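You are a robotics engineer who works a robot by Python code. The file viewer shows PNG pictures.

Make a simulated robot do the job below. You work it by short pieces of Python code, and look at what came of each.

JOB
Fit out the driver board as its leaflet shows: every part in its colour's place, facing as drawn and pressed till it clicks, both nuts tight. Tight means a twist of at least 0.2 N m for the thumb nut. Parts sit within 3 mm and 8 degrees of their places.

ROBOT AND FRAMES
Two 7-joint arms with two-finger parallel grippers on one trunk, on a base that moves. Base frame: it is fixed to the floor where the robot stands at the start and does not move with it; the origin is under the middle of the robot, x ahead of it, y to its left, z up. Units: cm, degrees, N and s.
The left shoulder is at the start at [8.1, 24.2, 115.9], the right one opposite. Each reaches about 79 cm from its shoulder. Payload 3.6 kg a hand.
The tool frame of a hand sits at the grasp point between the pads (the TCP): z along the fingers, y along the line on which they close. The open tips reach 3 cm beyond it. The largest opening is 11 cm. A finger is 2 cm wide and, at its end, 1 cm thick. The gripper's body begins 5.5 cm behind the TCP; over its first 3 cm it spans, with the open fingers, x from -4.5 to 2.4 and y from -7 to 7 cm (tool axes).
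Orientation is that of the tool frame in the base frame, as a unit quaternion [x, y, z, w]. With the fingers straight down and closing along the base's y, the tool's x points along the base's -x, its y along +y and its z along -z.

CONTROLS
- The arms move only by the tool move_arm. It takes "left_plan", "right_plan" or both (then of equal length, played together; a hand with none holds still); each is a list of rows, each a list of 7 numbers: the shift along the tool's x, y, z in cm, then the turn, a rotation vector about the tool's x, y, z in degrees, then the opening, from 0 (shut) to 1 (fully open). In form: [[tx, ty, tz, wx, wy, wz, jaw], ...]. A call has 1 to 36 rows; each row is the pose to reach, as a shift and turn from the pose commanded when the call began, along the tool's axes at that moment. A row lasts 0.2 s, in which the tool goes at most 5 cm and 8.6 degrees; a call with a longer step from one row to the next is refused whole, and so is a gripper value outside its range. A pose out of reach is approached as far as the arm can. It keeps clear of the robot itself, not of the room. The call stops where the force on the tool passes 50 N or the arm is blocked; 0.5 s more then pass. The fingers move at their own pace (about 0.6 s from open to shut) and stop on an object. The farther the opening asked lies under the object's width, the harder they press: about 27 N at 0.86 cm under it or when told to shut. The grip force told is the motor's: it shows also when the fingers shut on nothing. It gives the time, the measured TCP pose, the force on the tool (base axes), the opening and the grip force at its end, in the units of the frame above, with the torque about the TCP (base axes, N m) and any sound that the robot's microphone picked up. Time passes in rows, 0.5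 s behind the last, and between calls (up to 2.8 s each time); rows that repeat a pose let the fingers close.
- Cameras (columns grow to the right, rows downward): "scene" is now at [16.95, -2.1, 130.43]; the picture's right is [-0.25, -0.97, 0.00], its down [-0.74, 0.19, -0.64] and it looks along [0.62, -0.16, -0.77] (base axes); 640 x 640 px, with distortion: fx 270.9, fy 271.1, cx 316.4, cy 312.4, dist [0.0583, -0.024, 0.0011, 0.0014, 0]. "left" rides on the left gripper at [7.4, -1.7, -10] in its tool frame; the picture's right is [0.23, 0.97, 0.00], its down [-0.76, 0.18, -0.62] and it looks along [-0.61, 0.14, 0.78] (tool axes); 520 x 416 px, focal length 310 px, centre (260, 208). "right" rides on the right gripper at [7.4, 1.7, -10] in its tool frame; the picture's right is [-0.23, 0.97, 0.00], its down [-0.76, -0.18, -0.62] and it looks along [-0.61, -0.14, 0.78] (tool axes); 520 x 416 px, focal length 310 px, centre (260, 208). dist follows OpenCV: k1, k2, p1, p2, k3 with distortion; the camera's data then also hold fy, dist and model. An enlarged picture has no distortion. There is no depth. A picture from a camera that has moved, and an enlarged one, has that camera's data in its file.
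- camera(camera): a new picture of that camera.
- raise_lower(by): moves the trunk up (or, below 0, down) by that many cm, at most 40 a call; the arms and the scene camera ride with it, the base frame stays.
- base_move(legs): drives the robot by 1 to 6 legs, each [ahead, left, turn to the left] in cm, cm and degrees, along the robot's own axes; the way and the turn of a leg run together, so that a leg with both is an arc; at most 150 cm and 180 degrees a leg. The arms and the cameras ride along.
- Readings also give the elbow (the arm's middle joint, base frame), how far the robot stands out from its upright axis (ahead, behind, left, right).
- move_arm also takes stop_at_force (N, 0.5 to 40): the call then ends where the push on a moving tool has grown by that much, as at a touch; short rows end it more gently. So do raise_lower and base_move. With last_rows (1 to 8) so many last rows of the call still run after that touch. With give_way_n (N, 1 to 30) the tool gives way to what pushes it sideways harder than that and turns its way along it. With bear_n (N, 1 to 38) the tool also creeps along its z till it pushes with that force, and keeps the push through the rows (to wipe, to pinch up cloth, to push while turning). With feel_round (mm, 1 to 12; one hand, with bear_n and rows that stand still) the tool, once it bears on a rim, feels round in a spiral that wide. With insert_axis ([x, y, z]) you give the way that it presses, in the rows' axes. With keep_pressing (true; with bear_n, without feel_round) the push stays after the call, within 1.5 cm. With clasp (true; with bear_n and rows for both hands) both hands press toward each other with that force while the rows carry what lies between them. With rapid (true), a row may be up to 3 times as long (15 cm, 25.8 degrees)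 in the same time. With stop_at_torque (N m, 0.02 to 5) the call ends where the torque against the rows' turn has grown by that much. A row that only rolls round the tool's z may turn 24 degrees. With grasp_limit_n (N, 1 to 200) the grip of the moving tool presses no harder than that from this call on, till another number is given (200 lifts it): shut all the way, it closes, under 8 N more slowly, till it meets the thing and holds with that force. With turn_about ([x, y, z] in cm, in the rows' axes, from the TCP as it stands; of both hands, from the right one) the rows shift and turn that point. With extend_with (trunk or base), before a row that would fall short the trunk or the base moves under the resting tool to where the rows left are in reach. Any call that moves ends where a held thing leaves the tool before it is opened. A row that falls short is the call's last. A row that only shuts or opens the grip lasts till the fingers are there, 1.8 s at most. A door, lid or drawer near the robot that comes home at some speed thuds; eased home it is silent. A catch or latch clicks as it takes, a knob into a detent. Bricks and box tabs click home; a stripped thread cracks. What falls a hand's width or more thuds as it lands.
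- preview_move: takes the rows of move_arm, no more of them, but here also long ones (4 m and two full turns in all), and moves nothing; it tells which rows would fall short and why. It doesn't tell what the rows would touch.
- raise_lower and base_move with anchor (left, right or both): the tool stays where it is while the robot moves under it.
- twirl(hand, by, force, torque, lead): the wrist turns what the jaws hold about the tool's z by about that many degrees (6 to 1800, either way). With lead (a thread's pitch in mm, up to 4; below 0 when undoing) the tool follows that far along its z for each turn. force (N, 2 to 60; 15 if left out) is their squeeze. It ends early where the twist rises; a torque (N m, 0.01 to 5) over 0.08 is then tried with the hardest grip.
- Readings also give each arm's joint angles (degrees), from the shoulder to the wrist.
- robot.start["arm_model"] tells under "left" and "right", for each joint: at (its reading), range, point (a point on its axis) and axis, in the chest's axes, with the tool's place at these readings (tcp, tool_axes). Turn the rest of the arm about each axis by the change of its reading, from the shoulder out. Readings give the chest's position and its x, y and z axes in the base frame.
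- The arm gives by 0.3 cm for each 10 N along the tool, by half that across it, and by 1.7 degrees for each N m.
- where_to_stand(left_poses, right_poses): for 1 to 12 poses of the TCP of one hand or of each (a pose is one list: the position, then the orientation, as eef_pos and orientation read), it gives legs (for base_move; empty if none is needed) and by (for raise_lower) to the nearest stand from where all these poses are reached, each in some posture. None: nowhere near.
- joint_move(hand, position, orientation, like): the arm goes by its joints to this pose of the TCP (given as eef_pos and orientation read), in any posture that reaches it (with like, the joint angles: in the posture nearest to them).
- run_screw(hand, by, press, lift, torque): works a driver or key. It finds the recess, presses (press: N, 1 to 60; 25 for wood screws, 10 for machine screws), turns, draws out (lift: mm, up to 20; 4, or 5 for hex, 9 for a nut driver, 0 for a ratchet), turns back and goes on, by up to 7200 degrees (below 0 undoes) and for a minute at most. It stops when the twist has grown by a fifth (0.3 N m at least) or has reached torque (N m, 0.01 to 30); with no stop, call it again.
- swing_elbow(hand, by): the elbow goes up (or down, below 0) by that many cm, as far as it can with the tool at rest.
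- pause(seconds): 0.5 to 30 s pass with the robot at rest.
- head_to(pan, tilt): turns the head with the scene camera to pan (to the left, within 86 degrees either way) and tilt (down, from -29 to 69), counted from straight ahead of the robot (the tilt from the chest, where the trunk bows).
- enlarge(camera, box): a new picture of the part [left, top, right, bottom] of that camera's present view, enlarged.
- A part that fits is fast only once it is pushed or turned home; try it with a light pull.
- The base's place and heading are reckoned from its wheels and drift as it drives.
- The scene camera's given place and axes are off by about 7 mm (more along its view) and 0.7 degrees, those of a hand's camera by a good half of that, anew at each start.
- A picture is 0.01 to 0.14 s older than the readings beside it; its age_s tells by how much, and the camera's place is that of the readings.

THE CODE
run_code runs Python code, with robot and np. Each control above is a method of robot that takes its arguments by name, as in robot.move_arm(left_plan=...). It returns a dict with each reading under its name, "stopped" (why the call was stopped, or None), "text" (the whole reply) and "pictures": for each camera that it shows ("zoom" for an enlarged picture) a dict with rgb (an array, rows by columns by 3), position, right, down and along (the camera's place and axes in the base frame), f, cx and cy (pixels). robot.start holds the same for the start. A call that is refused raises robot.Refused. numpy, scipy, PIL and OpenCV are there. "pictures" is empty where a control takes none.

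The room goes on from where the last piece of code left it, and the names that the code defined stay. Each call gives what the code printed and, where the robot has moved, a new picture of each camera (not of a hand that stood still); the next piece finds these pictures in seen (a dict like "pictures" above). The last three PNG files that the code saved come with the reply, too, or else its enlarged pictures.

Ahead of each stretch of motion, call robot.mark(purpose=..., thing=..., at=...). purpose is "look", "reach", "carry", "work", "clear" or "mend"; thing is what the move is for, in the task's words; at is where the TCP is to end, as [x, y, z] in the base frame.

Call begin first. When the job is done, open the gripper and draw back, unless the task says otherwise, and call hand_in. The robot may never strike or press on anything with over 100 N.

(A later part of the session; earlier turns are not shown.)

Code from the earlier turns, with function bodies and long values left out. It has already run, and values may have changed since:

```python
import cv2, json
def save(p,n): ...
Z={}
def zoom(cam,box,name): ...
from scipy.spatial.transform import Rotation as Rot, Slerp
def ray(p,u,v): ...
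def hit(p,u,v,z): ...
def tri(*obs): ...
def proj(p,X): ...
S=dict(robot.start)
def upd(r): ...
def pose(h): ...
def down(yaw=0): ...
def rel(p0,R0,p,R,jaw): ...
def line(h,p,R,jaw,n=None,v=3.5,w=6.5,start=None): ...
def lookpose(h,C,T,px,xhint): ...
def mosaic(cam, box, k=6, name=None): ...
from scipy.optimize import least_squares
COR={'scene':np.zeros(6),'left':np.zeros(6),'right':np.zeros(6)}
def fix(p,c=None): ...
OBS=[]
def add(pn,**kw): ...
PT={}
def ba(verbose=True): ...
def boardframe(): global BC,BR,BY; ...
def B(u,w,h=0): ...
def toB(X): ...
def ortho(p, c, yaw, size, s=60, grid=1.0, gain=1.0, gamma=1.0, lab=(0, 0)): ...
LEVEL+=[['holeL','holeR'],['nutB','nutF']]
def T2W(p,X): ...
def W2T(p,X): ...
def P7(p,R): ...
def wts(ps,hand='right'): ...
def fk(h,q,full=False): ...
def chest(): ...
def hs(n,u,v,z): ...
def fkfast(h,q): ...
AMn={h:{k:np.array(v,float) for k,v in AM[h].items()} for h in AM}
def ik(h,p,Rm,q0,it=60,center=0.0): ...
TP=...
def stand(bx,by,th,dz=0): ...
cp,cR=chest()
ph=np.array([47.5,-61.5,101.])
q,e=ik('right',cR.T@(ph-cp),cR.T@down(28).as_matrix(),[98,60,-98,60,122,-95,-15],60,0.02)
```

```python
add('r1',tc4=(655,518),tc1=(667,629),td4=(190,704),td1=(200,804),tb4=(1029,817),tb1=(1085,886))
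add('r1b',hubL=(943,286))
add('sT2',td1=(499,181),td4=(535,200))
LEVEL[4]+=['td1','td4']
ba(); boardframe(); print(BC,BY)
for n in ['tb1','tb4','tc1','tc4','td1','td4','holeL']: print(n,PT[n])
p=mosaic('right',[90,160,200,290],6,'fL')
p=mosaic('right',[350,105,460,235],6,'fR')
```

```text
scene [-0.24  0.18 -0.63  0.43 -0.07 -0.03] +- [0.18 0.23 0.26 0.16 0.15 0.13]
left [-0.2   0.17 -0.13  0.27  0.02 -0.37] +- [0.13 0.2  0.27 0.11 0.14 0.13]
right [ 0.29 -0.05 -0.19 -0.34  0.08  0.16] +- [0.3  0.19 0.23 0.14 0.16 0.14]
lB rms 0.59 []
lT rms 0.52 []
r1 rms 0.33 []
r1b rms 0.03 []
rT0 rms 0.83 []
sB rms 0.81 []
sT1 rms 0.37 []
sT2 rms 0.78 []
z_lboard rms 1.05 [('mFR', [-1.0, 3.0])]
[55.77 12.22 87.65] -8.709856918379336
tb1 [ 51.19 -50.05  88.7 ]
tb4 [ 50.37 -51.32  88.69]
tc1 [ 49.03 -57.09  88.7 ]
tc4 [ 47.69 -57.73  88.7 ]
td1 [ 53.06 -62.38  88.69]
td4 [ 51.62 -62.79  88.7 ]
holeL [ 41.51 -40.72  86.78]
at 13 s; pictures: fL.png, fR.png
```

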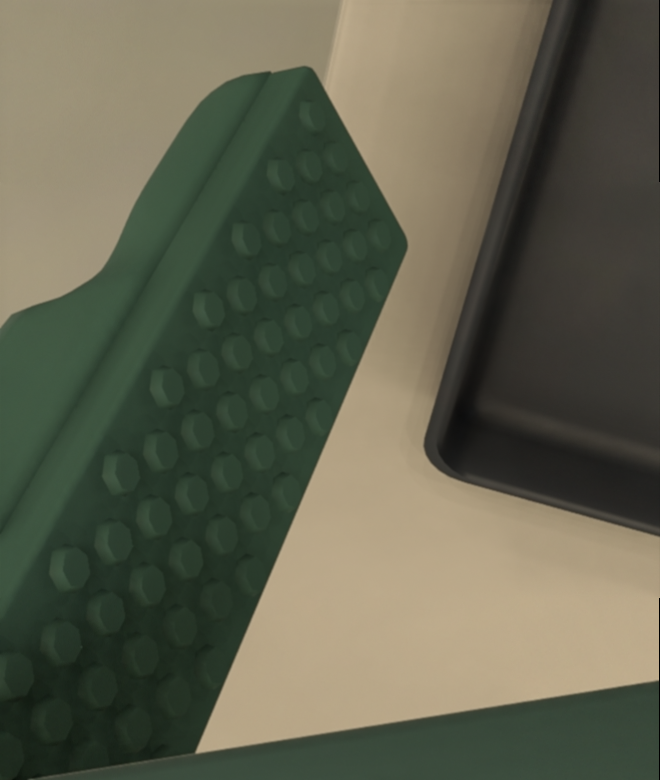

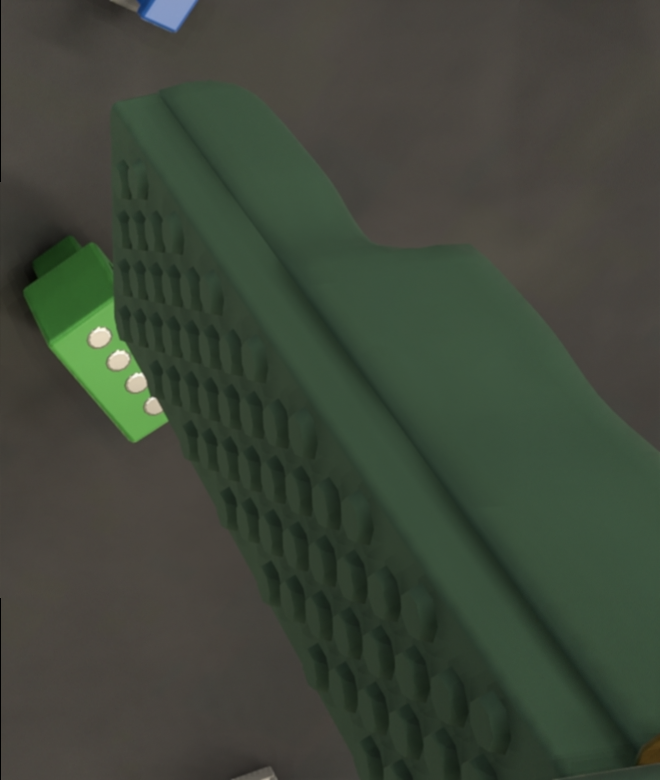

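```python
print(S['right_eef_pos'],S['right_orientation'],Z['r1']['position'].tolist(),Z['r1']['along'].tolist())
MT={'left':[],'right':[]}
def axesM(p):
    M=np.stack([p['right'],p['down'],p['along']],1); u,_,vt=np.linalg.svd(M); return u@vt
def mount_add(h,p,tcp):
    MT[h].append((tcp[1].inv().apply(p['position']-tcp[0]),tcp[1].inv()*Rot.from_matrix(axesM(p))))
def mount(h): return np.mean([m[0] for m in MT[h]],0),Rot.concatenate([m[1] for m in MT[h]]).mean()
st=robot.start
for h in MT: mount_add(h,st['pictures'][h],(np.array(st[h+'_eef_pos']),Rot.from_quat(st[h+'_orientation'])))
mount_add('left',Z['lB'],Z['lB']['tcp']); mount_add('right',Z['r1'],Z['r1']['tcp'])
for h in MT:
    for m in MT[h]: print(h,m[0].round(3).tolist(),m[1].as_matrix().T.round(4).tolist())
def toolpic(p):   # the same picture with the camera expressed in the tool frame
    mp,mR=mount(p['cam']); M=mR.as_matrix(); q=dict(p); q.update(position=mp,right=M[:,0],down=M[:,1],along=M[:,2]); return q
FING=[('fL',-1,1,10.98,(311,66)),('fL',-1,-1,10.98,(408,244)),('fR',1,1,10.98,(112,104))]
FP=np.array([0.95,0.03,2.97]); EP=np.zeros(3)
def epoch(p,e):  # pictures taken before the drive: planar correction
    if not p.get('old'): return p
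    R=Rot.from_euler('z',e[2],degrees=True); c=np.array([50,0,0.]); q=dict(p)
    q.update(position=R.apply(p['position']-c)+c+[e[0],e[1],0],right=R.apply(p['right']),down=R.apply(p['down']),along=R.apply(p['along'])); return q
_fix0=fix
def fix(p,c=None,e=None):
    q=_fix0(epoch(p,EP if e is None else e),c); q['old']=False; return q
SIG={}
def ba(verbose=True):
    global FP,EP
    from collections import Counter
    cnt=Counter(o[1] for o in OBS); names=sorted(k for k in cnt if cnt[k]>1)
    obs=[o for o in OBS if cnt[o[1]]>1]
    X0=np.array([PT[n] if n in PT else tri(*[(fix(Z[pn]),*uv) for pn,k,uv in obs if k==n])[0] for n in names])
    cams=['scene','left','right']; sig={'scene':np.array([.4,.4,.7,.45,.45,.45]),'left':np.array([.25,.25,.35,.25,.25,.25]),'right':np.array([.25,.25,.35,.25,.25,.25])}
    pns=sorted({o[0] for o in obs}); idx={n:i for i,n in enumerate(names)}
    G={pn:([idx[o[1]] for o in obs if o[0]==pn],np.array([o[2] for o in obs if o[0]==pn])) for pn in pns}
    LV=[[idx[n] for n in L if n in idx] for L in LEVEL]
    TPI={f[0]:toolpic(Z[f[0]]) for f in FING}
    def fres(C,fp):
        return np.array([proj(_fix0(TPI[pn],C[Z[pn]['cam']]),[sx*fp[0],sy*(w/2+fp[1]),fp[2]])[0]-uv for pn,sy,sx,w,uv in FING])
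    def res(x):
        C={c:x[6*i:6*i+6] for i,c in enumerate(cams)}; fp=x[18:21]; e=x[21:24]; X=x[24:].reshape(-1,3); r=[]
        for pn in pns:
            r.append(((proj(fix(Z[pn],C[Z[pn]['cam']],e),X[G[pn][0]])-G[pn][1])/SIG.get(pn,2.0)).ravel())
        for c in cams: r.append(C[c]/sig[c])
        for L in LV:
            if len(L)>1: zz=X[L,2]; r.append((zz-zz.mean())/0.02)
        r.append(fres(C,fp).ravel()/3); r.append((fp-[0.95,0.03,2.97])/[0.06,0.06,0.1]); r.append(e/[1,1,1])
        return np.concatenate(r)
    s=least_squares(res,np.concatenate([COR[c] for c in cams]+[FP,EP,X0.ravel()]),loss='soft_l1',f_scale=2)
    for i,c in enumerate(cams): COR[c]=s.x[6*i:6*i+6]
    FP=s.x[18:21]; EP=s.x[21:24]
    for n,x in zip(names,s.x[24:].reshape(-1,3)): PT[n]=x
    if verbose:
        sd=np.sqrt(np.diag(np.linalg.inv(s.jac.T@s.jac)))
        for i,c in enumerate(cams): print(c,COR[c],'+-',sd[6*i:6*i+6])
        print('finger',FP,fres(COR,FP).round(0).tolist(),'epoch',EP)
        for pn in pns:
            e=proj(fix(Z[pn]),[PT[names[i]] for i in G[pn][0]])-G[pn][1]
            print(pn,np.sqrt((e**2).mean()).round(1),[(names[i],x.round(0).tolist()) for i,x in zip(G[pn][0],e) if np.abs(x).max()>4] or '',end='; ')
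        print()
    boardframe()
ba(); print(BC,BY)
for n in ['tb1','tb4','tc1','tc4','td1','td4','holeL']: print(n,PT[n])
```

```text
[47.46, -61.46, 100.89] [-0.241, 0.97, -0.002, 0.001] [40.2, -63.33, 110.89] [0.6037, 0.1555, -0.7819]
left [7.21, -1.71, -9.95] [[0.2258, 0.9742, 0.0012], [-0.7628, 0.1776, -0.6217], [-0.6059, 0.1394, 0.7832]]
left [7.611, -1.677, -9.891] [[0.229, 0.9734, -0.0006], [-0.7618, 0.1788, -0.6227], [-0.606, 0.143, 0.7825]]
right [7.45, 1.78, -10.049] [[-0.2257, 0.9742, -0.0027], [-0.7612, -0.1781, -0.6235], [-0.6079, -0.1387, 0.7818]]
right [7.281, 1.702, -10.015] [[-0.2281, 0.9736, -0.0002], [-0.7624, -0.1788, -0.6219], [-0.6055, -0.1417, 0.7831]]
scene [-0.27  0.22 -0.65  0.41  0.    0.01] +- [0.17 0.19 0.18 0.17 0.14 0.08]
left [-0.17  0.09 -0.1   0.24 -0.05 -0.31] +- [0.11 0.16 0.24 0.11 0.11 0.12]
right [ 0.24 -0.15 -0.29 -0.33 -0.01  0.2 ] +- [0.04 0.07 0.13 0.12 0.1  0.1 ]
finger [0.94 0.01 2.97] [[-1.0, 1.0], [1.0, -1.0], [0.0, -0.0]] epoch [0. 0. 0.]
lB 0.7 ; lT 0.6 ; r1 0.4 ; r1b 0.1 ; rT0 0.8 ; sB 0.8 ; sT1 0.4 ; sT2 0.8 ; z_lboard 1.0 ; 
[55.76 12.19 87.59] -8.783787379166784
tb1 [ 51.11 -50.12  88.64]
tb4 [ 50.29 -51.4   88.64]
tc1 [ 48.94 -57.18  88.64]
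tc4 [ 47.6  -57.82  88.65]
td1 [ 52.98 -62.49  88.64]
td4 [ 51.53 -62.9   88.64]
holeL [ 41.42 -40.78  86.72]
at 13 s; pictures: none, as the robot has not moved
```

```python
for h in ['left','right']:
    for k in range(2):
        r=robot.camera(camera=h); p=r['pictures'][h]
        print(h,p['position'].tolist(),p['along'].tolist(),p['right'].tolist(),[k for k in r.keys()][:4], r.get(h+'_eef_pos'))
print(Z['lB']['position'].tolist(),Z['lB']['along'].tolist(),Z['lB']['right'].tolist(),Z['lB']['tcp'][0])
print(Z['rT0']['position'].tolist(),Z['rT0']['along'].tolist(),Z['rT0']['right'].tolist(),Z['rT0']['tcp'][0])
print(Z['s0']['position'].tolist(),seen['scene']['position'].tolist())
print(r['text'])
```

```text
left [42.93, 46.13, 114.81] [0.3194, -0.8661, -0.3844] [0.8819, 0.4202, -0.2139] ['stopped', 'text', 'taken', 'pictures'] None
left [42.93, 46.13, 114.81] [0.3194, -0.8661, -0.3844] [0.8819, 0.4202, -0.2139] ['stopped', 'text', 'taken', 'pictures'] None
right [40.2, -63.33, 110.89] [0.6037, 0.1555, -0.7819] [-0.2541, 0.9672, -0.0039] ['stopped', 'text', 'taken', 'pictures'] None
right [40.2, -63.33, 110.89] [0.6037, 0.1555, -0.7819] [-0.2541, 0.9672, -0.0039] ['stopped', 'text', 'taken', 'pictures'] None
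[42.97, 46.14, 114.82] [0.3179, -0.8671, -0.3835] [0.8826, 0.4185, -0.2143] [ 46.85  35.19 109.96]
[14.18, -55.43, 121.93] [0.6061, -0.1401, -0.783] [0.2257, 0.9742, 0.0003] [ 21.6  -57.23 111.87]
[16.93, -2.08, 130.43] [16.94, -2.09, 130.43]
taken
at 13 s; pictures: none, as the robot has not moved
```

```python
def mount(h):
    s=1 if h=='right' else -1; az=np.radians(13.05); pt=np.radians(38.5)
    a=np.array([-np.sin(pt)*np.cos(az),-s*np.sin(pt)*np.sin(az),np.cos(pt)]); r=np.array([-s*np.sin(az),np.cos(az),0]); d=np.cross(a,r)
    return np.array([7.4,s*1.71,-10.]),Rot.from_matrix(np.stack([r,d,a],1))
ba(False); print(COR,FP,BC,BY)
CMD={'right':(ph.copy(),down(28)),'left':pose('left')}
JAW={'right':1.0,'left':1.0}
def path(h,wps,v=4.0,w=7.0,rad=3.0,vend=0.35,vstart=0.35):
    # wps: (pos,Rot,jaw); corners rounded; eased at both ends
    P=[CMD[h][0]]+[np.array(x[0],float) for x in wps]; R=[CMD[h][1]]+[x[1] for x in wps]; J=[JAW[h]]+[x[2] for x in wps]
    n=len(P)-1; t=np.linspace(0,n,200*n+1)
    lin=lambda tt:np.stack([np.interp(tt,np.arange(n+1),[p[k] for p in P]) for k in range(3)],-1)
    X=lin(t)
    for i in range(1,n):
        l0=np.linalg.norm(P[i]-P[i-1]); l1=np.linalg.norm(P[i+1]-P[i])
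        if min(l0,l1)<1e-6: continue
        a=min(rad/l0,0.5); b=min(rad/l1,0.5); m=(t>=i-a)&(t<=i+b)
        s=np.where(t[m]<i,0.5*(t[m]-(i-a))/a,0.5+0.5*(t[m]-i)/b)[:,None]
        X[m]=(1-s)**2*lin(i-a)+2*s*(1-s)*P[i]+s**2*lin(i+b)
    Q=Slerp(np.arange(n+1),Rot.concatenate(R))(t); Jw=np.interp(t,np.arange(n+1),J)
    c=np.maximum(np.linalg.norm(np.diff(X,axis=0),axis=1)/v,np.degrees((Q[:-1].inv()*Q[1:]).magnitude())/w)+1e-9
    s=np.concatenate([[0],np.cumsum(c)]); sm=(s[1:]+s[:-1])/2
    sp=np.minimum(1,np.minimum(np.sqrt(vstart**2+0.5*sm),np.sqrt(vend**2+0.4*(s[-1]-sm))))
    T=np.concatenate([[0],np.cumsum(c/sp)]); N=max(1,int(np.ceil(T[-1])))
    ii=np.clip(np.searchsorted(T,np.arange(1,N+1)*T[-1]/N),0,len(t)-1); ii[-1]=len(t)-1
    return [(X[i],Q[int(i)],float(Jw[i])) for i in ii]
def brief(r,h='right'):
    extra=[l for l in r['text'].split('\n') if not any(l.startswith(k) for k in('t:','left_','right_','trunk','robot x','stands','chest','head pan','left joints','right joints'))]
    print('t',r['t'],'pos',r[h+'_eef_pos'],'cmd',CMD[h][0],'tilt/yaw err',(pose(h)[1]*CMD[h][1].inv()).as_rotvec(degrees=True),'F',r[h+'_ft_force'],'M',r[h+'_moment'],'w',r[h+'_width'],r[h+'_finger_force'],'q',np.round(r[h+'_joint angles']),'stopped',r['stopped'],extra)
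def run(h,pts,**kw):
    k=int(np.ceil(len(pts)/36)); 
    for ch in np.array_split(np.arange(len(pts)),k):
        rows=[rel(*CMD[h],*pts[i]) for i in ch]
        r=upd(robot.move_arm(**{h+'_plan':rows},**kw)); last=pts[ch[-1]]
        CMD[h]=(np.array(last[0]),last[1]); JAW[h]=last[2]
        if r['stopped'] or 'bear_n' in kw: CMD[h]=(pose(h)[0],last[1] if np.degrees((pose(h)[1]*last[1].inv()).magnitude())<1.5 else pose(h)[1])
        brief(r,h)
        if r['stopped']: break
    return r
def go(wps,h='right',kw={},**k): return run(h,path(h,wps,**k),**kw)
def prev(wps,h='right',**k):
    pts=path(h,wps,**k); ii=np.unique(np.linspace(0,len(pts)-1,min(36,len(pts))).round().astype(int))
    t=robot.preview_move(**{h+'_plan':[rel(*CMD[h],*pts[i]) for i in ii]})['text']; print(len(pts),'rows:',t); return 'every row is in reach' in t
def mark(purpose,thing,at): robot.mark(purpose=purpose,thing=thing,at=[float(x) for x in at])
c=(PT['td1']+PT['td4'])/2; d=PT['td1']-PT['td4']; yd=np.degrees(np.arctan2(d[1],d[0])); print(c,yd)
save(ortho(Z['r1'],c-[0,0,0.04],yd,(8,10),90,0.5),'o1.png')
```

```text
{'scene': array([-0.3 ,  0.19, -0.64,  0.4 ,  0.01,  0.03]), 'left': array([-0.16,  0.13, -0.08,  0.24, -0.06, -0.3 ]), 'right': array([ 0.29, -0.11, -0.29, -0.3 ,  0.01,  0.23])} [0.95 0.01 2.98] [55.77 12.19 87.64] -8.799149655076796
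[ 52.25 -62.64  88.69] 16.057508023522264
at 13 s; pictures: o1.png
```

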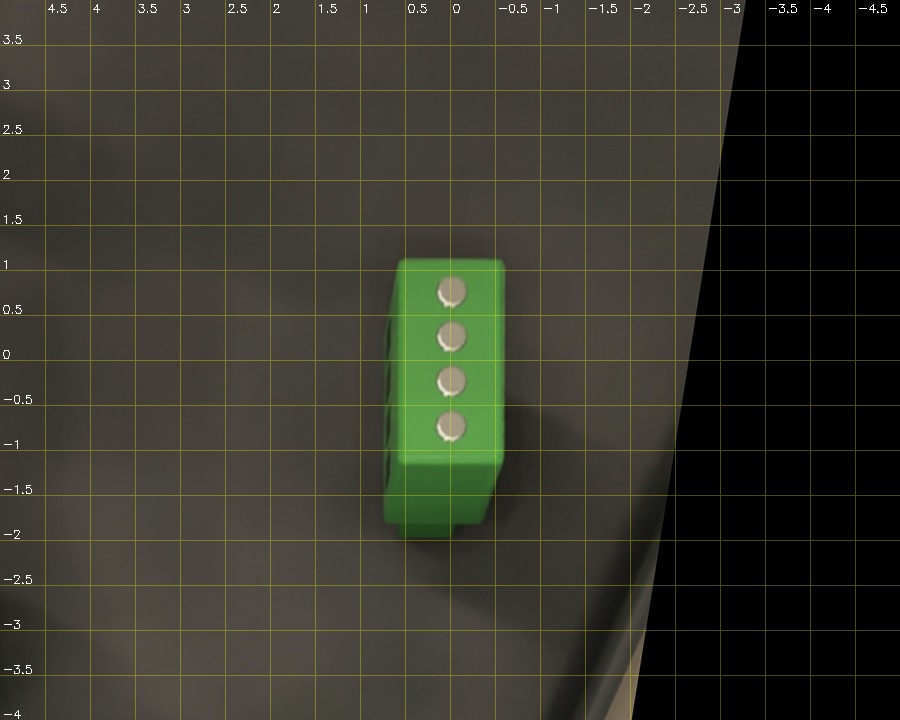

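```python
g=np.array([c[0],c[1],88.65-1.15+3]); Rg=down(yd)
wps=[(g+[0,0,4.5],Rg,2.3/11),(g,Rg,2.3/11)]
if prev(wps,v=2.5):
    mark('reach','terminal block',g); r=go(wps,v=2.5)
    p=mosaic('right',[190,90,330,230],6,'r2'); s=mosaic('scene',[490,210,600,320],6,'s2')
```

```text
7 rows: every row is in reach
t 14.7 pos [52.27, -62.52, 90.54] cmd [ 52.25 -62.64  90.5 ] tilt/yaw err [0.11 0.02 0.15] F [0.2, 0.2, 0.3] M [-0.06, -0.02, -0.01] w 2.35 0.1 q [  90.   58.  -86.   37.  121. -100.   -7.] stopped None []
at 15 s; pictures: scene, right, r2.png, s2.png
```

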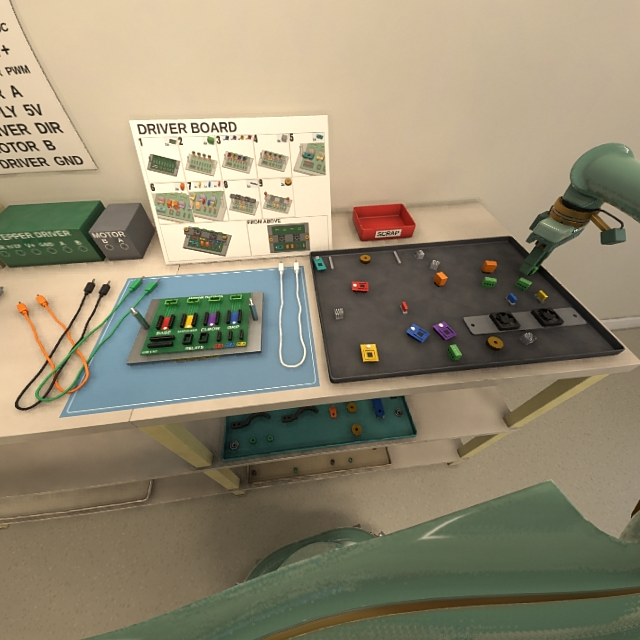

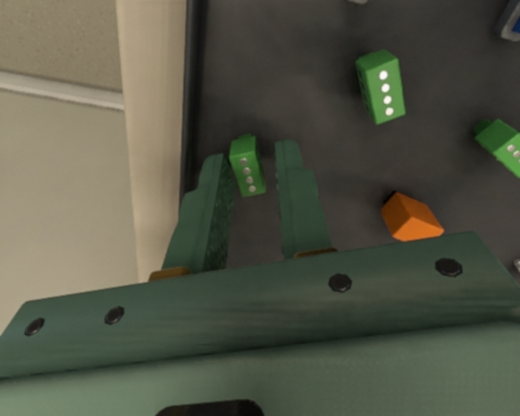

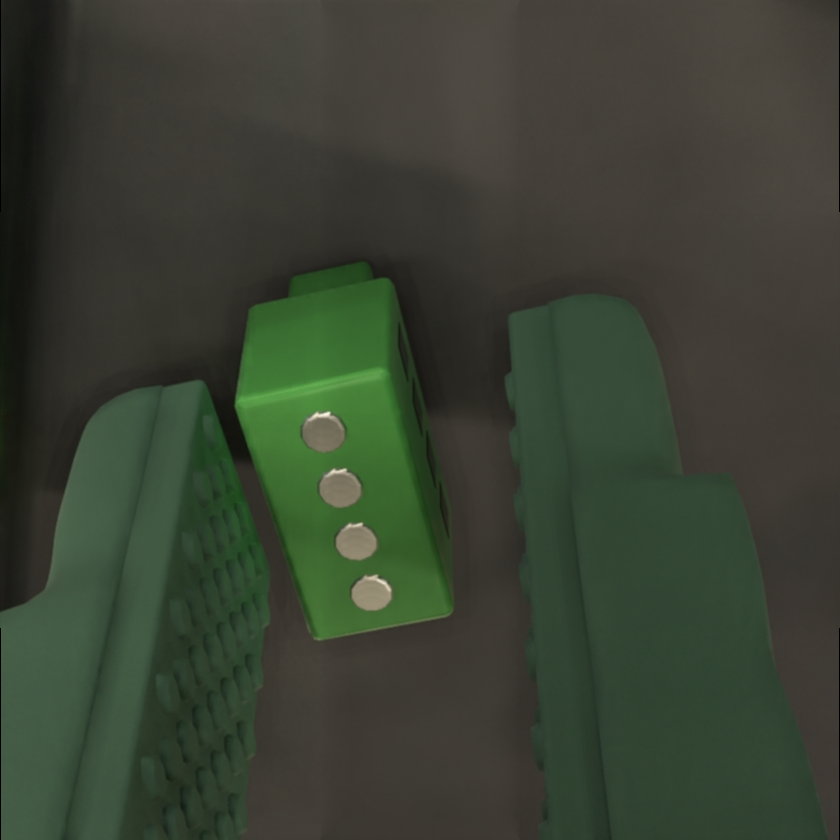

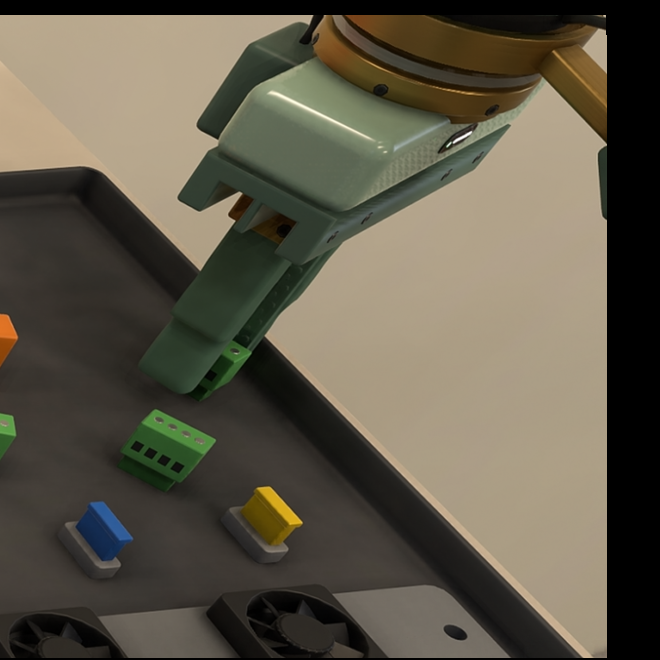

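```python
p=mosaic('right',[340,35,520,175],6,'r2b')
def tp(p): return _fix0(toolpic(p))
def thit(p,u,v,z): return hit(tp(p),u,v,z)
for z in (1.7,1.8,1.9,2.0):
    a=thit(Z['r2'],324,433,z); b=thit(Z['r2'],371,593,z); print(z,a,b,np.linalg.norm(a-b).round(3),(a+b)/2)
print(thit(Z['r2'],205,381,FP[2]),thit(Z['r2'],508,315,FP[2]))
print(np.linalg.norm(PT['td1']-PT['td4']),np.linalg.norm(PT['tc1']-PT['tc4']),np.linalg.norm(PT['tb1']-PT['tb4']))
print(Z['r2']['position'],CMD['right'][0]+CMD['right'][1].apply(mount('right')[0]))
```

```text
1.7 [ 0.98 -0.19  1.7 ] [-0.49 -0.21  1.7 ] 1.465 [ 0.24 -0.2   1.7 ]
1.8 [ 0.92 -0.21  1.8 ] [-0.56 -0.23  1.8 ] 1.478 [ 0.18 -0.22  1.8 ]
1.9 [ 0.87 -0.23  1.9 ] [-0.62 -0.25  1.9 ] 1.49 [ 0.12 -0.24  1.9 ]
2.0 [ 0.81 -0.25  2.  ] [-0.69 -0.27  2.  ] 1.503 [ 0.06 -0.26  2.  ]
[ 0.94 -1.23  2.98] [0.95 1.22 2.98]
1.4996048045877914 1.4852032943315754 1.5152579105579453
[ 44.8  -62.82 100.43] [ 44.66 -63.05 100.5 ]
at 15 s; pictures: r2b.png
```

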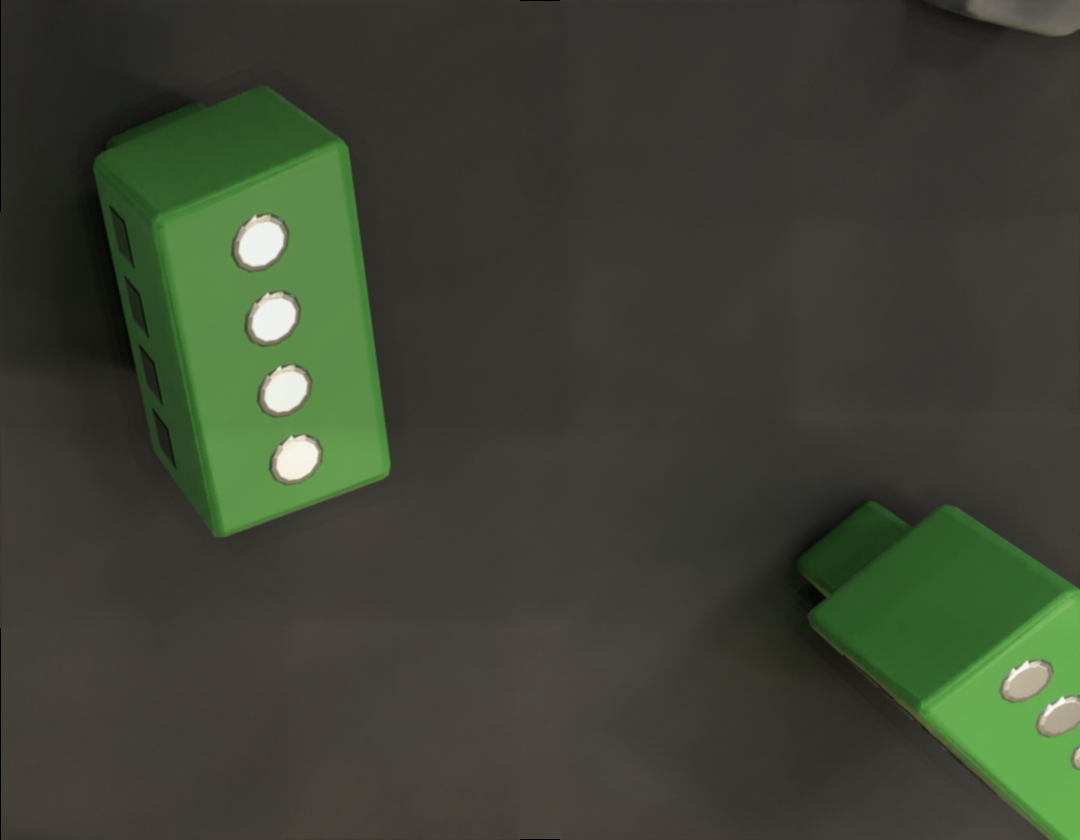

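```python
add('r2',td4=(324,433),td1=(371,593)); add('r2b',tc4=(261,243),tc1=(296,459),tb4=(1027,681))
FING+=[('r2',-1,1,2.35,(205,381)),('r2',1,1,2.35,(508,315))]
ba(); print(BC,BY)
for n in ['tb1','tb4','tc1','tc4','td1','td4','holeL']: print(n,PT[n])
def tcp_cam(p):
    mp,mR=mount(p['cam']); R=Rot.from_matrix(axesM(p))*mR.inv(); return p['position']-R.apply(mp),R
t,R=tcp_cam(Z['r2']); off=R.inv().apply((PT['td1']+PT['td4'])/2-t); print(off)
```

```text
scene [-0.32  0.16 -0.68  0.4   0.03  0.04] +- [0.15 0.18 0.16 0.16 0.13 0.08]
left [-0.13  0.16 -0.1   0.23 -0.08 -0.29] +- [0.11 0.16 0.23 0.11 0.1  0.12]
right [ 0.29 -0.12 -0.38 -0.35 -0.01  0.23] +- [0.02 0.06 0.09 0.05 0.05 0.08]
finger [0.95 0.05 2.99] [[-1.0, 0.0], [0.0, -1.0], [2.0, 0.0], [2.0, -1.0], [-1.0, 1.0]] epoch [-0. -0. -0.]
lB 0.7 ; lT 0.6 ; r1 0.9 ; r1b 0.3 ; r2 0.7 ; r2b 0.4 ; rT0 0.8 ; sB 0.8 ; sT1 0.4 ; sT2 0.9 ; z_lboard 1.0 ; 
[55.79 12.2  87.68] -8.819092254783145
tb1 [ 51.09 -50.07  88.73]
tb4 [ 50.27 -51.36  88.72]
tc1 [ 48.92 -57.13  88.73]
tc4 [ 47.59 -57.78  88.73]
td1 [ 52.95 -62.43  88.73]
td4 [ 51.52 -62.84  88.73]
holeL [ 41.42 -40.73  86.81]
[ 0.24 -0.21  1.72]
at 15 s; pictures: none, as the robot has not moved
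```

```python
def grip(shift=(0,0,0),dyaw=0,jaw=0,**kw):
    p,R=CMD['right']; p2=p+R.apply(shift); R2=Rot.from_euler('z',dyaw,degrees=True)*R
    pts=([(p2,R2,JAW['right'])] if np.linalg.norm(shift)>0.02 or dyaw else [])+[(p2,R2,jaw)]
    return run('right',pts,**kw)
r=grip((0.24,-0.21,-0.1))
p=mosaic('right',[190,90,330,230],6,'r3')
```

```text
t 15.3 pos [52.19, -62.86, 90.6] cmd [ 52.08 -62.91  90.6 ] tilt/yaw err [ 0.02 -0.11  0.04] F [-0.2, 0.2, -0.7] M [-0.03, 0.01, -0.02] w 1.09 26.9 q [  90.   58.  -86.   35.  122. -101.   -8.] stopped None []
at 15 s; pictures: scene, right, r3.png
```

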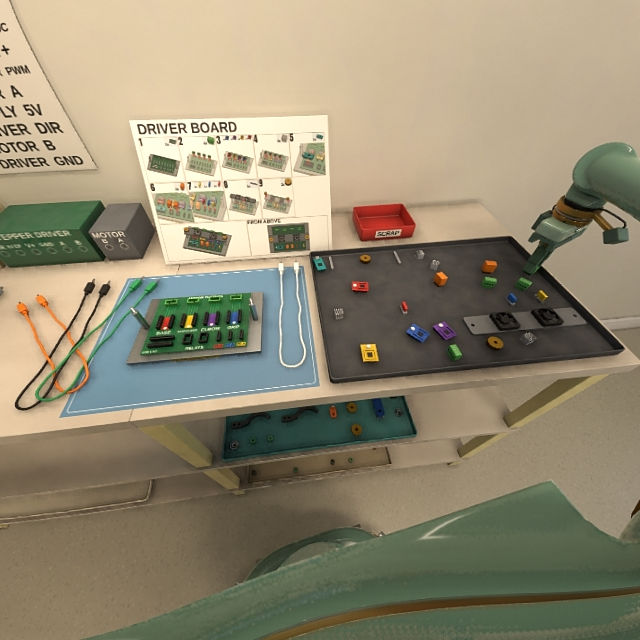

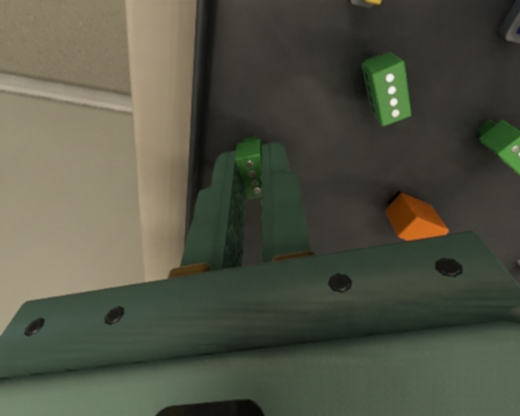

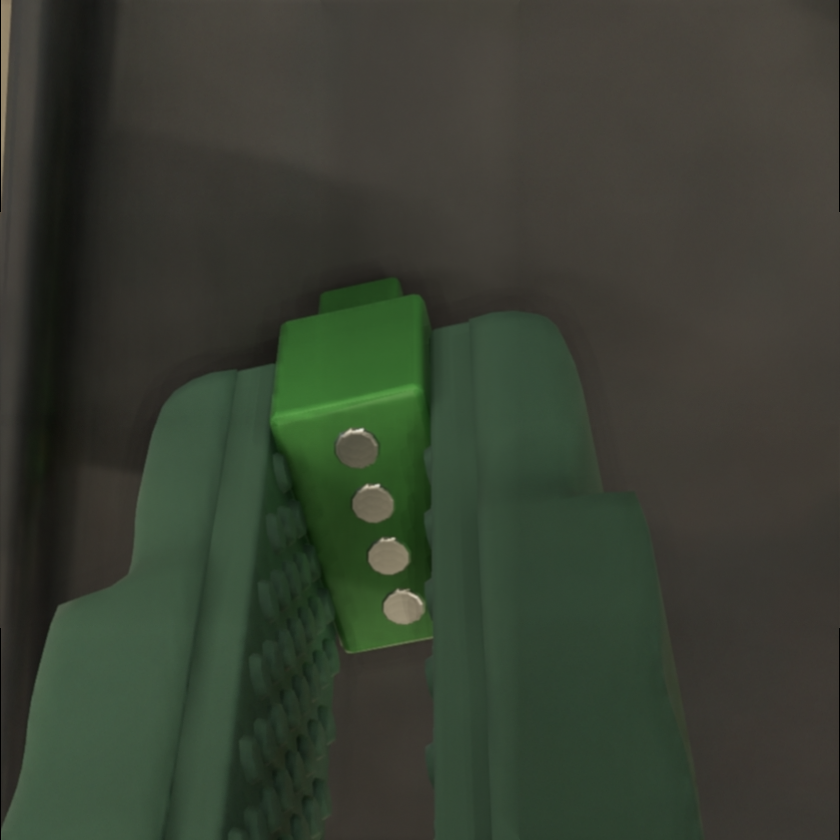

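```python
q=tp(Z['r3'])
def hitplane(p,u,v,ax,val):
    o,d=ray(p,u,v); return o+d*(val-o[ax])/d[ax]
a=hit(q,357,449,1.82); b=hit(q,404,607,1.82); cx_=(a+b)/2; print(a,b,cx_)
for uv in [(272,417),(418,385),(280,323),(423,293)]: print(hitplane(q,*uv,0,cx_[0]+1.12))
for uv in [(321,293),(399,277)]: print(hitplane(q,*uv,0,cx_[0]+0.94))
p0,R0=CMD['right']
wps=[(p0+[-0.2,0.2,5],R0,0),([43,-47,99],down(45),0)]
if prev(wps):
    mark('carry','terminal block',B(5.16,-6.6,4.2)); r=go(wps)
    for n in Z: Z[n]['old']=True
    r=upd(robot.base_move(legs=[[3.0,8.0,15.2]],anchor='left')); print(r['text'])
    r=upd(robot.head_to(pan=-36,tilt=50))
```

```text
[ 0.73 -0.01  1.82] [-0.76 -0.01  1.82] [-0.01 -0.01  1.82]
[ 1.11 -0.57  1.89]
[1.11 0.54 1.91]
[ 1.11 -0.6   3.39]
[1.11 0.59 3.38]
[ 0.93 -0.33  4.16]
[0.93 0.34 4.14]
8 rows: every row is in reach
t 17.3 pos [42.69, -47.02, 99.03] cmd [ 43. -47.  99.] tilt/yaw err [ 0.11  0.04 -0.08] F [-0.9, -0.2, 0.3] M [-0.01, 0.0, 0.0] w 1.09 27.4 q [ 103.   83.  -89.  104.  130. -115.   15.] stopped None []
t: 20.2
left_eef_pos: [46.89, 34.81, 109.8]
left_orientation: [0.587, 0.766, -0.198, 0.17]
left_ft_force: [0.4, -0.3, -0.5]
left_moment: [0.04, 0.03, -0.03]
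left_width: 11.01
left_finger_force: 0.1
left_joint angles: [101.8, 42.8, -73.3, 93.9, 148.8, -105.8, -1.5]
left_elbow: [22.8, 58.57, 117.47]
right_eef_pos: [55.3, -26.27, 98.9]
right_orientation: [-0.499, 0.867, 0.002, -0.001]
right_ft_force: [0.0, 0.3, 0.2]
right_moment: [0.02, -0.05, 0.03]
right_width: 1.09
right_finger_force: 26.7
right_joint angles: [102.6, 82.8, -88.7, 104.1, 129.6, -115.0, 14.6]
right_elbow: [30.12, -40.91, 115.73]
trunk travel left (down, up): [-27.3, 49.0]
robot x, y, heading: [1.92, 8.35, 14.7]
stands out: [58.0, 31.1, 50.6, 60.9]
chest position: [7.82, 9.74, 115.95]
chest axes: [[0.952, 0.2521, -0.1734], [-0.2559, 0.9667, 0.0004], [0.1677, 0.044, 0.9848]]
head pan, tilt: [-14.6, 50.0]
at 21 s; pictures: scene, right, left
```

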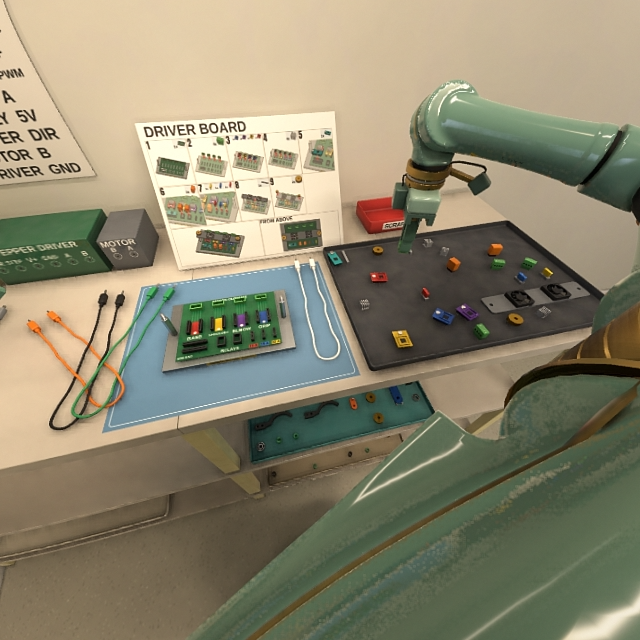

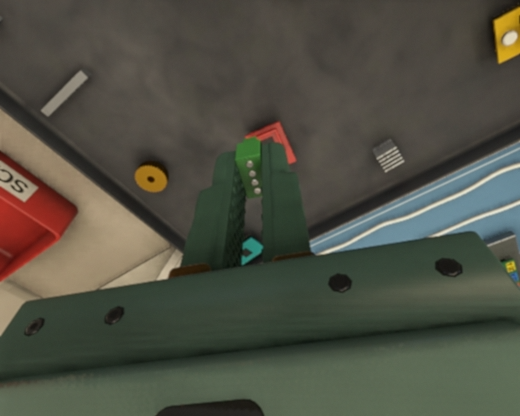

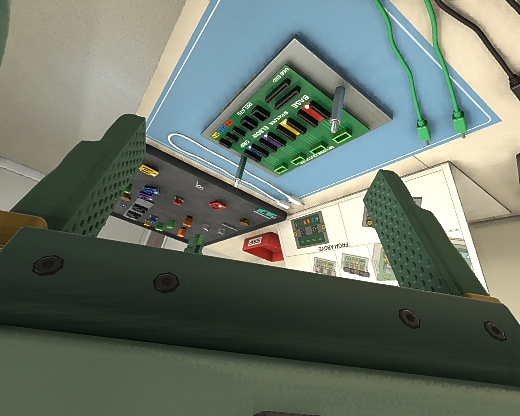

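```python
sB2=mosaic('scene',[155,280,305,380],6,'sB2'); lB2=mosaic('left',[195,25,400,195],6,'lB2')
sT3=mosaic('scene',[320,225,590,365],6,'sT3'); r4=mosaic('right',[120,10,520,200],4,'r4')
def patch(p,c,half,s,yaw=0):
    return ortho(p,c,yaw,(2*half,2*half),s,0)
def track(n,src,dst,half=0.45,search=0.8,s=50,thr=0.8):
    uv=[o[2] for o in OBS if o[0]==src and o[1]==n][0]
    c=hit(fix(Z[src]),*uv,PT[n][2])
    a=patch(Z[src],c,half,s); b=patch(Z[dst],c,half+search,s)
    m=cv2.matchTemplate(b,a,cv2.TM_CCOEFF_NORMED); _,mx,_,(x,y)=cv2.minMaxLoc(m)
    if mx<thr or min(x,y)<1 or max(x,y)>m.shape[0]-2: return None
    sub=lambda l,c_,r_:0.5*(l-r_)/(l-2*c_+r_)
    dx=x+sub(*m[y,x-1:x+2])-(b.shape[1]-a.shape[1])/2; dy=y+sub(*m[y-1:y+2,x])-(b.shape[0]-a.shape[0])/2
    d=np.array([-dy/s,-dx/s,0]); print(n,dst,round(mx,2),d[:2],end=' | ')
    return proj(fix(Z[dst]),c+d)[0]
def trackall(src,dst,names=None,**k):
    for o in [o for o in OBS if o[0]==src and (names is None or o[1] in names) and o[1] in PT]:
        uv=track(o[1],src,dst,**k)
        if uv is not None: OBS.append((dst,o[1],uv))
    print()
trackall('lB','lB2',thr=0.9); trackall('sB','sB2',thr=0.88)
trackall('sT1','sT3',['bluepot','purpot','yelpot','redpot','nutB'],half=0.6,search=1.2); trackall('sT2','sT3',['holeL','holeR','nutF','hubL'],half=0.6,search=1.2)
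save(r4,'o1.png')
```

```text
pFL lB2 0.98 [ 0.07 -0.39] | pFR lB2 0.97 [-0.04 -0.41] | pBR lB2 0.99 [-0.04 -0.48] | pBL lB2 0.99 [ 0.06 -0.47] | mFL lB2 0.99 [ 0.08 -0.39] | mFR lB2 0.94 [-0.06 -0.39] | mBR lB2 0.99 [-0.06 -0.49] | mBL lB2 0.99 [ 0.07 -0.47] | d1 lB2 0.99 [ 0.05 -0.42] | d2 lB2 0.99 [ 0.02 -0.42] | d3 lB2 0.99 [-0.   -0.43] | d4 lB2 0.99 [-0.02 -0.44] | t1FL lB2 0.99 [ 0.05 -0.46] | t1BL lB2 0.99 [ 0.05 -0.46] | t1BR lB2 0.99 [ 0.04 -0.46] | t1FR lB2 1.0 [ 0.04 -0.46] | t4FL lB2 0.99 [-0.02 -0.47] | t4BL lB2 0.99 [-0.02 -0.47] | t4BR lB2 0.98 [-0.03 -0.48] | t4FR lB2 0.98 [-0.03 -0.47] | postL lB2 0.99 [ 0.07 -0.43] | postR lB2 0.98 [-0.04 -0.45] | 
pFL sB2 0.96 [ 0.06 -0.28] | pFR sB2 0.9 [-0.04 -0.25] | pBR sB2 0.98 [-0.05 -0.29] | pBL sB2 0.98 [ 0.04 -0.35] | mFR sB2 0.95 [-0.06 -0.23] | mBR sB2 0.93 [-0.05 -0.31] | mBL sB2 0.98 [ 0.08 -0.35] | d1 sB2 0.98 [ 0.05 -0.3 ] | d2 sB2 0.99 [ 0.02 -0.29] | d3 sB2 0.99 [-0.   -0.29] | d4 sB2 0.99 [-0.03 -0.29] | t1FL sB2 0.98 [ 0.04 -0.33] | t1FR sB2 0.97 [ 0.03 -0.33] | t1BR sB2 0.98 [ 0.03 -0.33] | t1BL sB2 0.98 [ 0.04 -0.33] | t4FL sB2 0.99 [-0.04 -0.32] | t4FR sB2 0.98 [-0.05 -0.32] | t4BR sB2 0.98 [-0.05 -0.33] | t4BL sB2 0.99 [-0.04 -0.33] | 
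bluepot sT3 0.99 [-0.22 -0.2 ] | purpot sT3 0.99 [-0.25 -0.2 ] | yelpot sT3 0.99 [-0.17 -0.2 ] | redpot sT3 0.99 [-0.18 -0.28] | nutB sT3 1.0 [-0.21 -0.33] | 
holeR sT3 0.99 [-0.42 -0.13] | hubL sT3 0.88 [-0.32 -0.17] | nutF sT3 1.0 [-0.3  -0.17] | holeL sT3 1.0 [-0.29 -0.18] |
at 21 s; pictures: sT3.png, r4.png, o1.png
```

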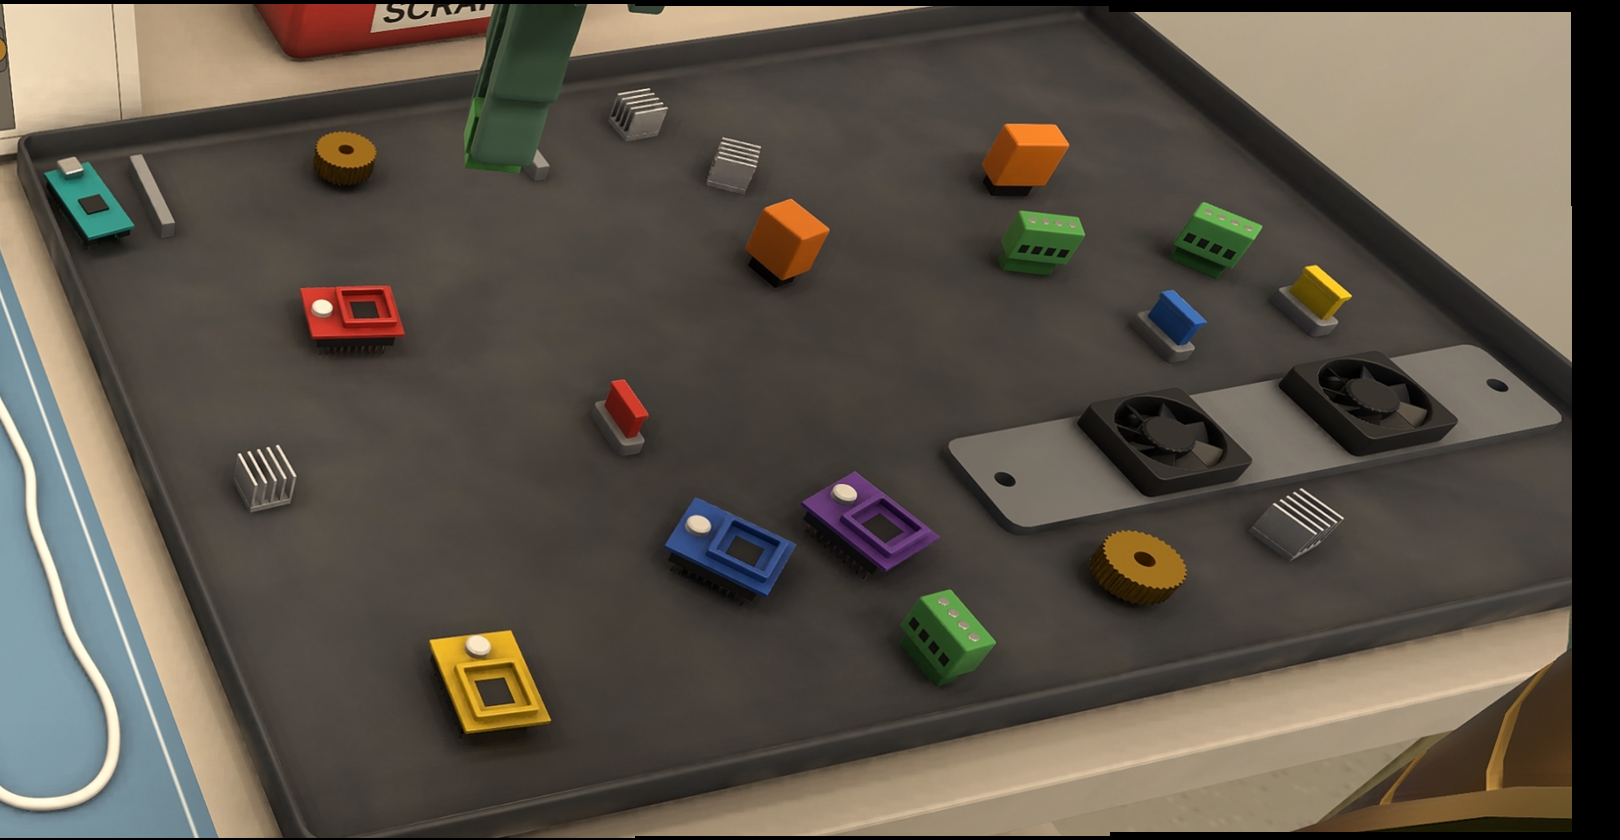

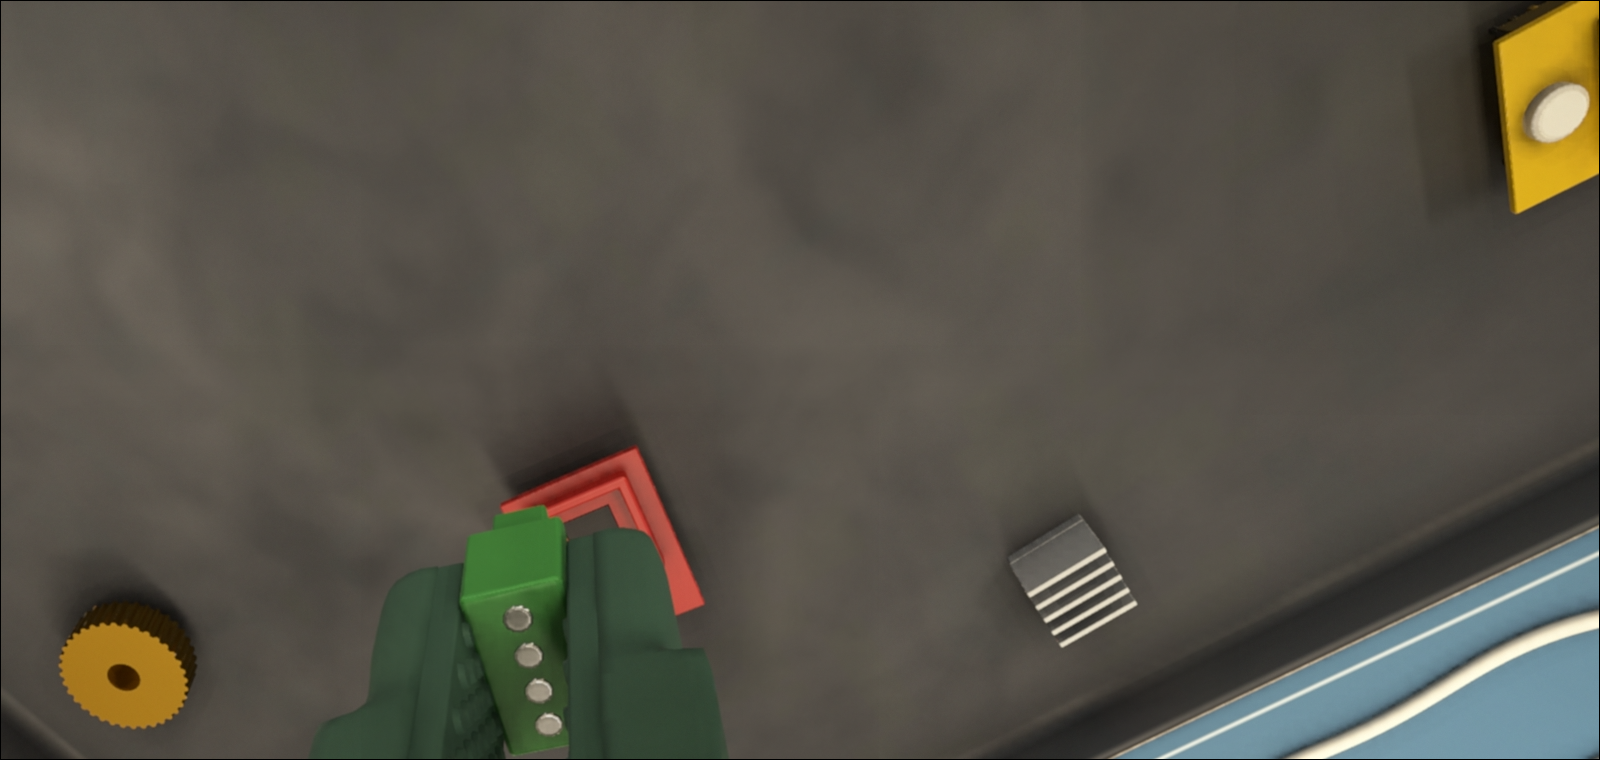

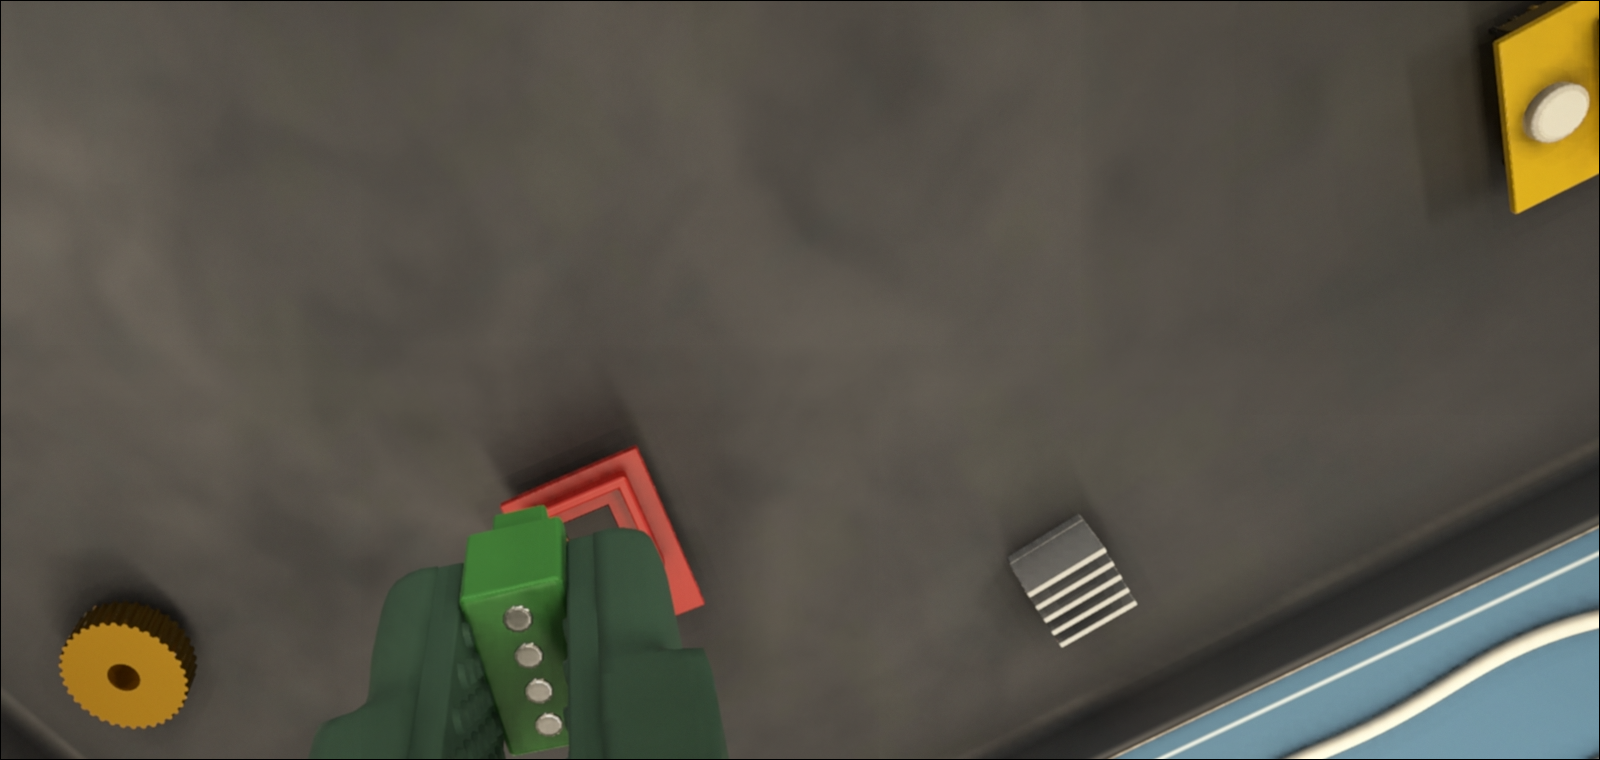

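```python
add('r4',nutB=(123,677),yelpot=(1559,112))
ba(); print(BC,BY)
t,R=tcp_cam(r4); print('cam tcp',t,'reading',S['right_eef_pos'],'FK',chest()[0]+chest()[1]@fkfast('right',np.array(S['right_joint angles']))[0])
yw=lambda R:np.degrees(np.arctan2(-R.as_matrix()[1,0],-R.as_matrix()[0,0]))
print(yw(R),yw(pose('right')[1]))
Rb=Rot.from_euler('z',14.7+0.2,degrees=True)
pc=Rb.apply(np.array([43,-47,99.])-[0.09,0.02,0])+[1.92,8.35,-0.0]; print(pc)
CMD['right']=((pc+t)/2,down(45+14.9))
CMD['left']=pose('left')
_mosaic=mosaic
def shot(cam,box,k=6,name=None):
    p=_mosaic(cam,box,k,None)
    if name: Z[name]=p
    return p
g=B(5.16,-6.6,0.8+1.0+4.15)
wps=[(g+[-1,-3,4.5],down(BY+90),0),(g,down(BY+90),0)]
if prev(wps):
    r=go(wps)
    a=shot('right',[100,40,420,250],4,'r5'); save(a,'o1.png')
    a=shot('left',[235,110,335,190],6,'l5'); save(a,'o2.png')
    t,R=tcp_cam(Z['r5']); print(t,yw(R),toB(t))
```

```text
scene [-0.39  0.06 -0.91  0.35  0.02  0.08] +- [0.1  0.16 0.13 0.14 0.09 0.06]
left [ 0.03  0.26 -0.4   0.27 -0.16 -0.3 ] +- [0.09 0.14 0.18 0.1  0.09 0.1 ]
right [ 0.29 -0.09 -0.47 -0.35  0.    0.21] +- [0.02 0.06 0.08 0.05 0.05 0.08]
finger [0.96 0.06 2.95] [[-0.0, -0.0], [2.0, -0.0], [1.0, 1.0], [1.0, -1.0], [1.0, 0.0]] epoch [-0.06 -0.33 -0.3 ]
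lB 0.9 ; lB2 1.0 ; lT 1.0 ; r1 1.0 ; r1b 0.9 ; r2 0.8 ; r2b 0.4 ; r4 1.4 ; rT0 0.9 ; sB 0.9 ; sB2 0.9 ; sT1 1.3 ; sT2 0.9 ; sT3 1.1 ; z_lboard 1.3 [('mFR', [-1.0, 5.0])]; 
[55.85 12.   87.76] -9.169187620093432
cam tcp [ 55.35 -26.11  98.89] reading [55.28, -26.27, 98.92] FK [ 55.07 -26.31  98.96]
59.60473349806604 59.7456090777696
[ 55.48 -26.06  99.  ]
11 rows: every row is in reach
t 24.1 pos [59.9, 4.48, 93.84] cmd [59.89  4.66 93.71] tilt/yaw err [ 0.16 -0.01 -0.16] F [-0.2, -0.3, 0.5] M [0.0, -0.02, 0.0] w 1.09 26.9 q [  95.   35.  -88.   88.  121. -108.   22.] stopped None []
[59.78  4.73 93.77] 80.68927835388071 [ 5.04 -6.55  6.01]
at 24 s; pictures: scene, right, o1.png, o2.png
```

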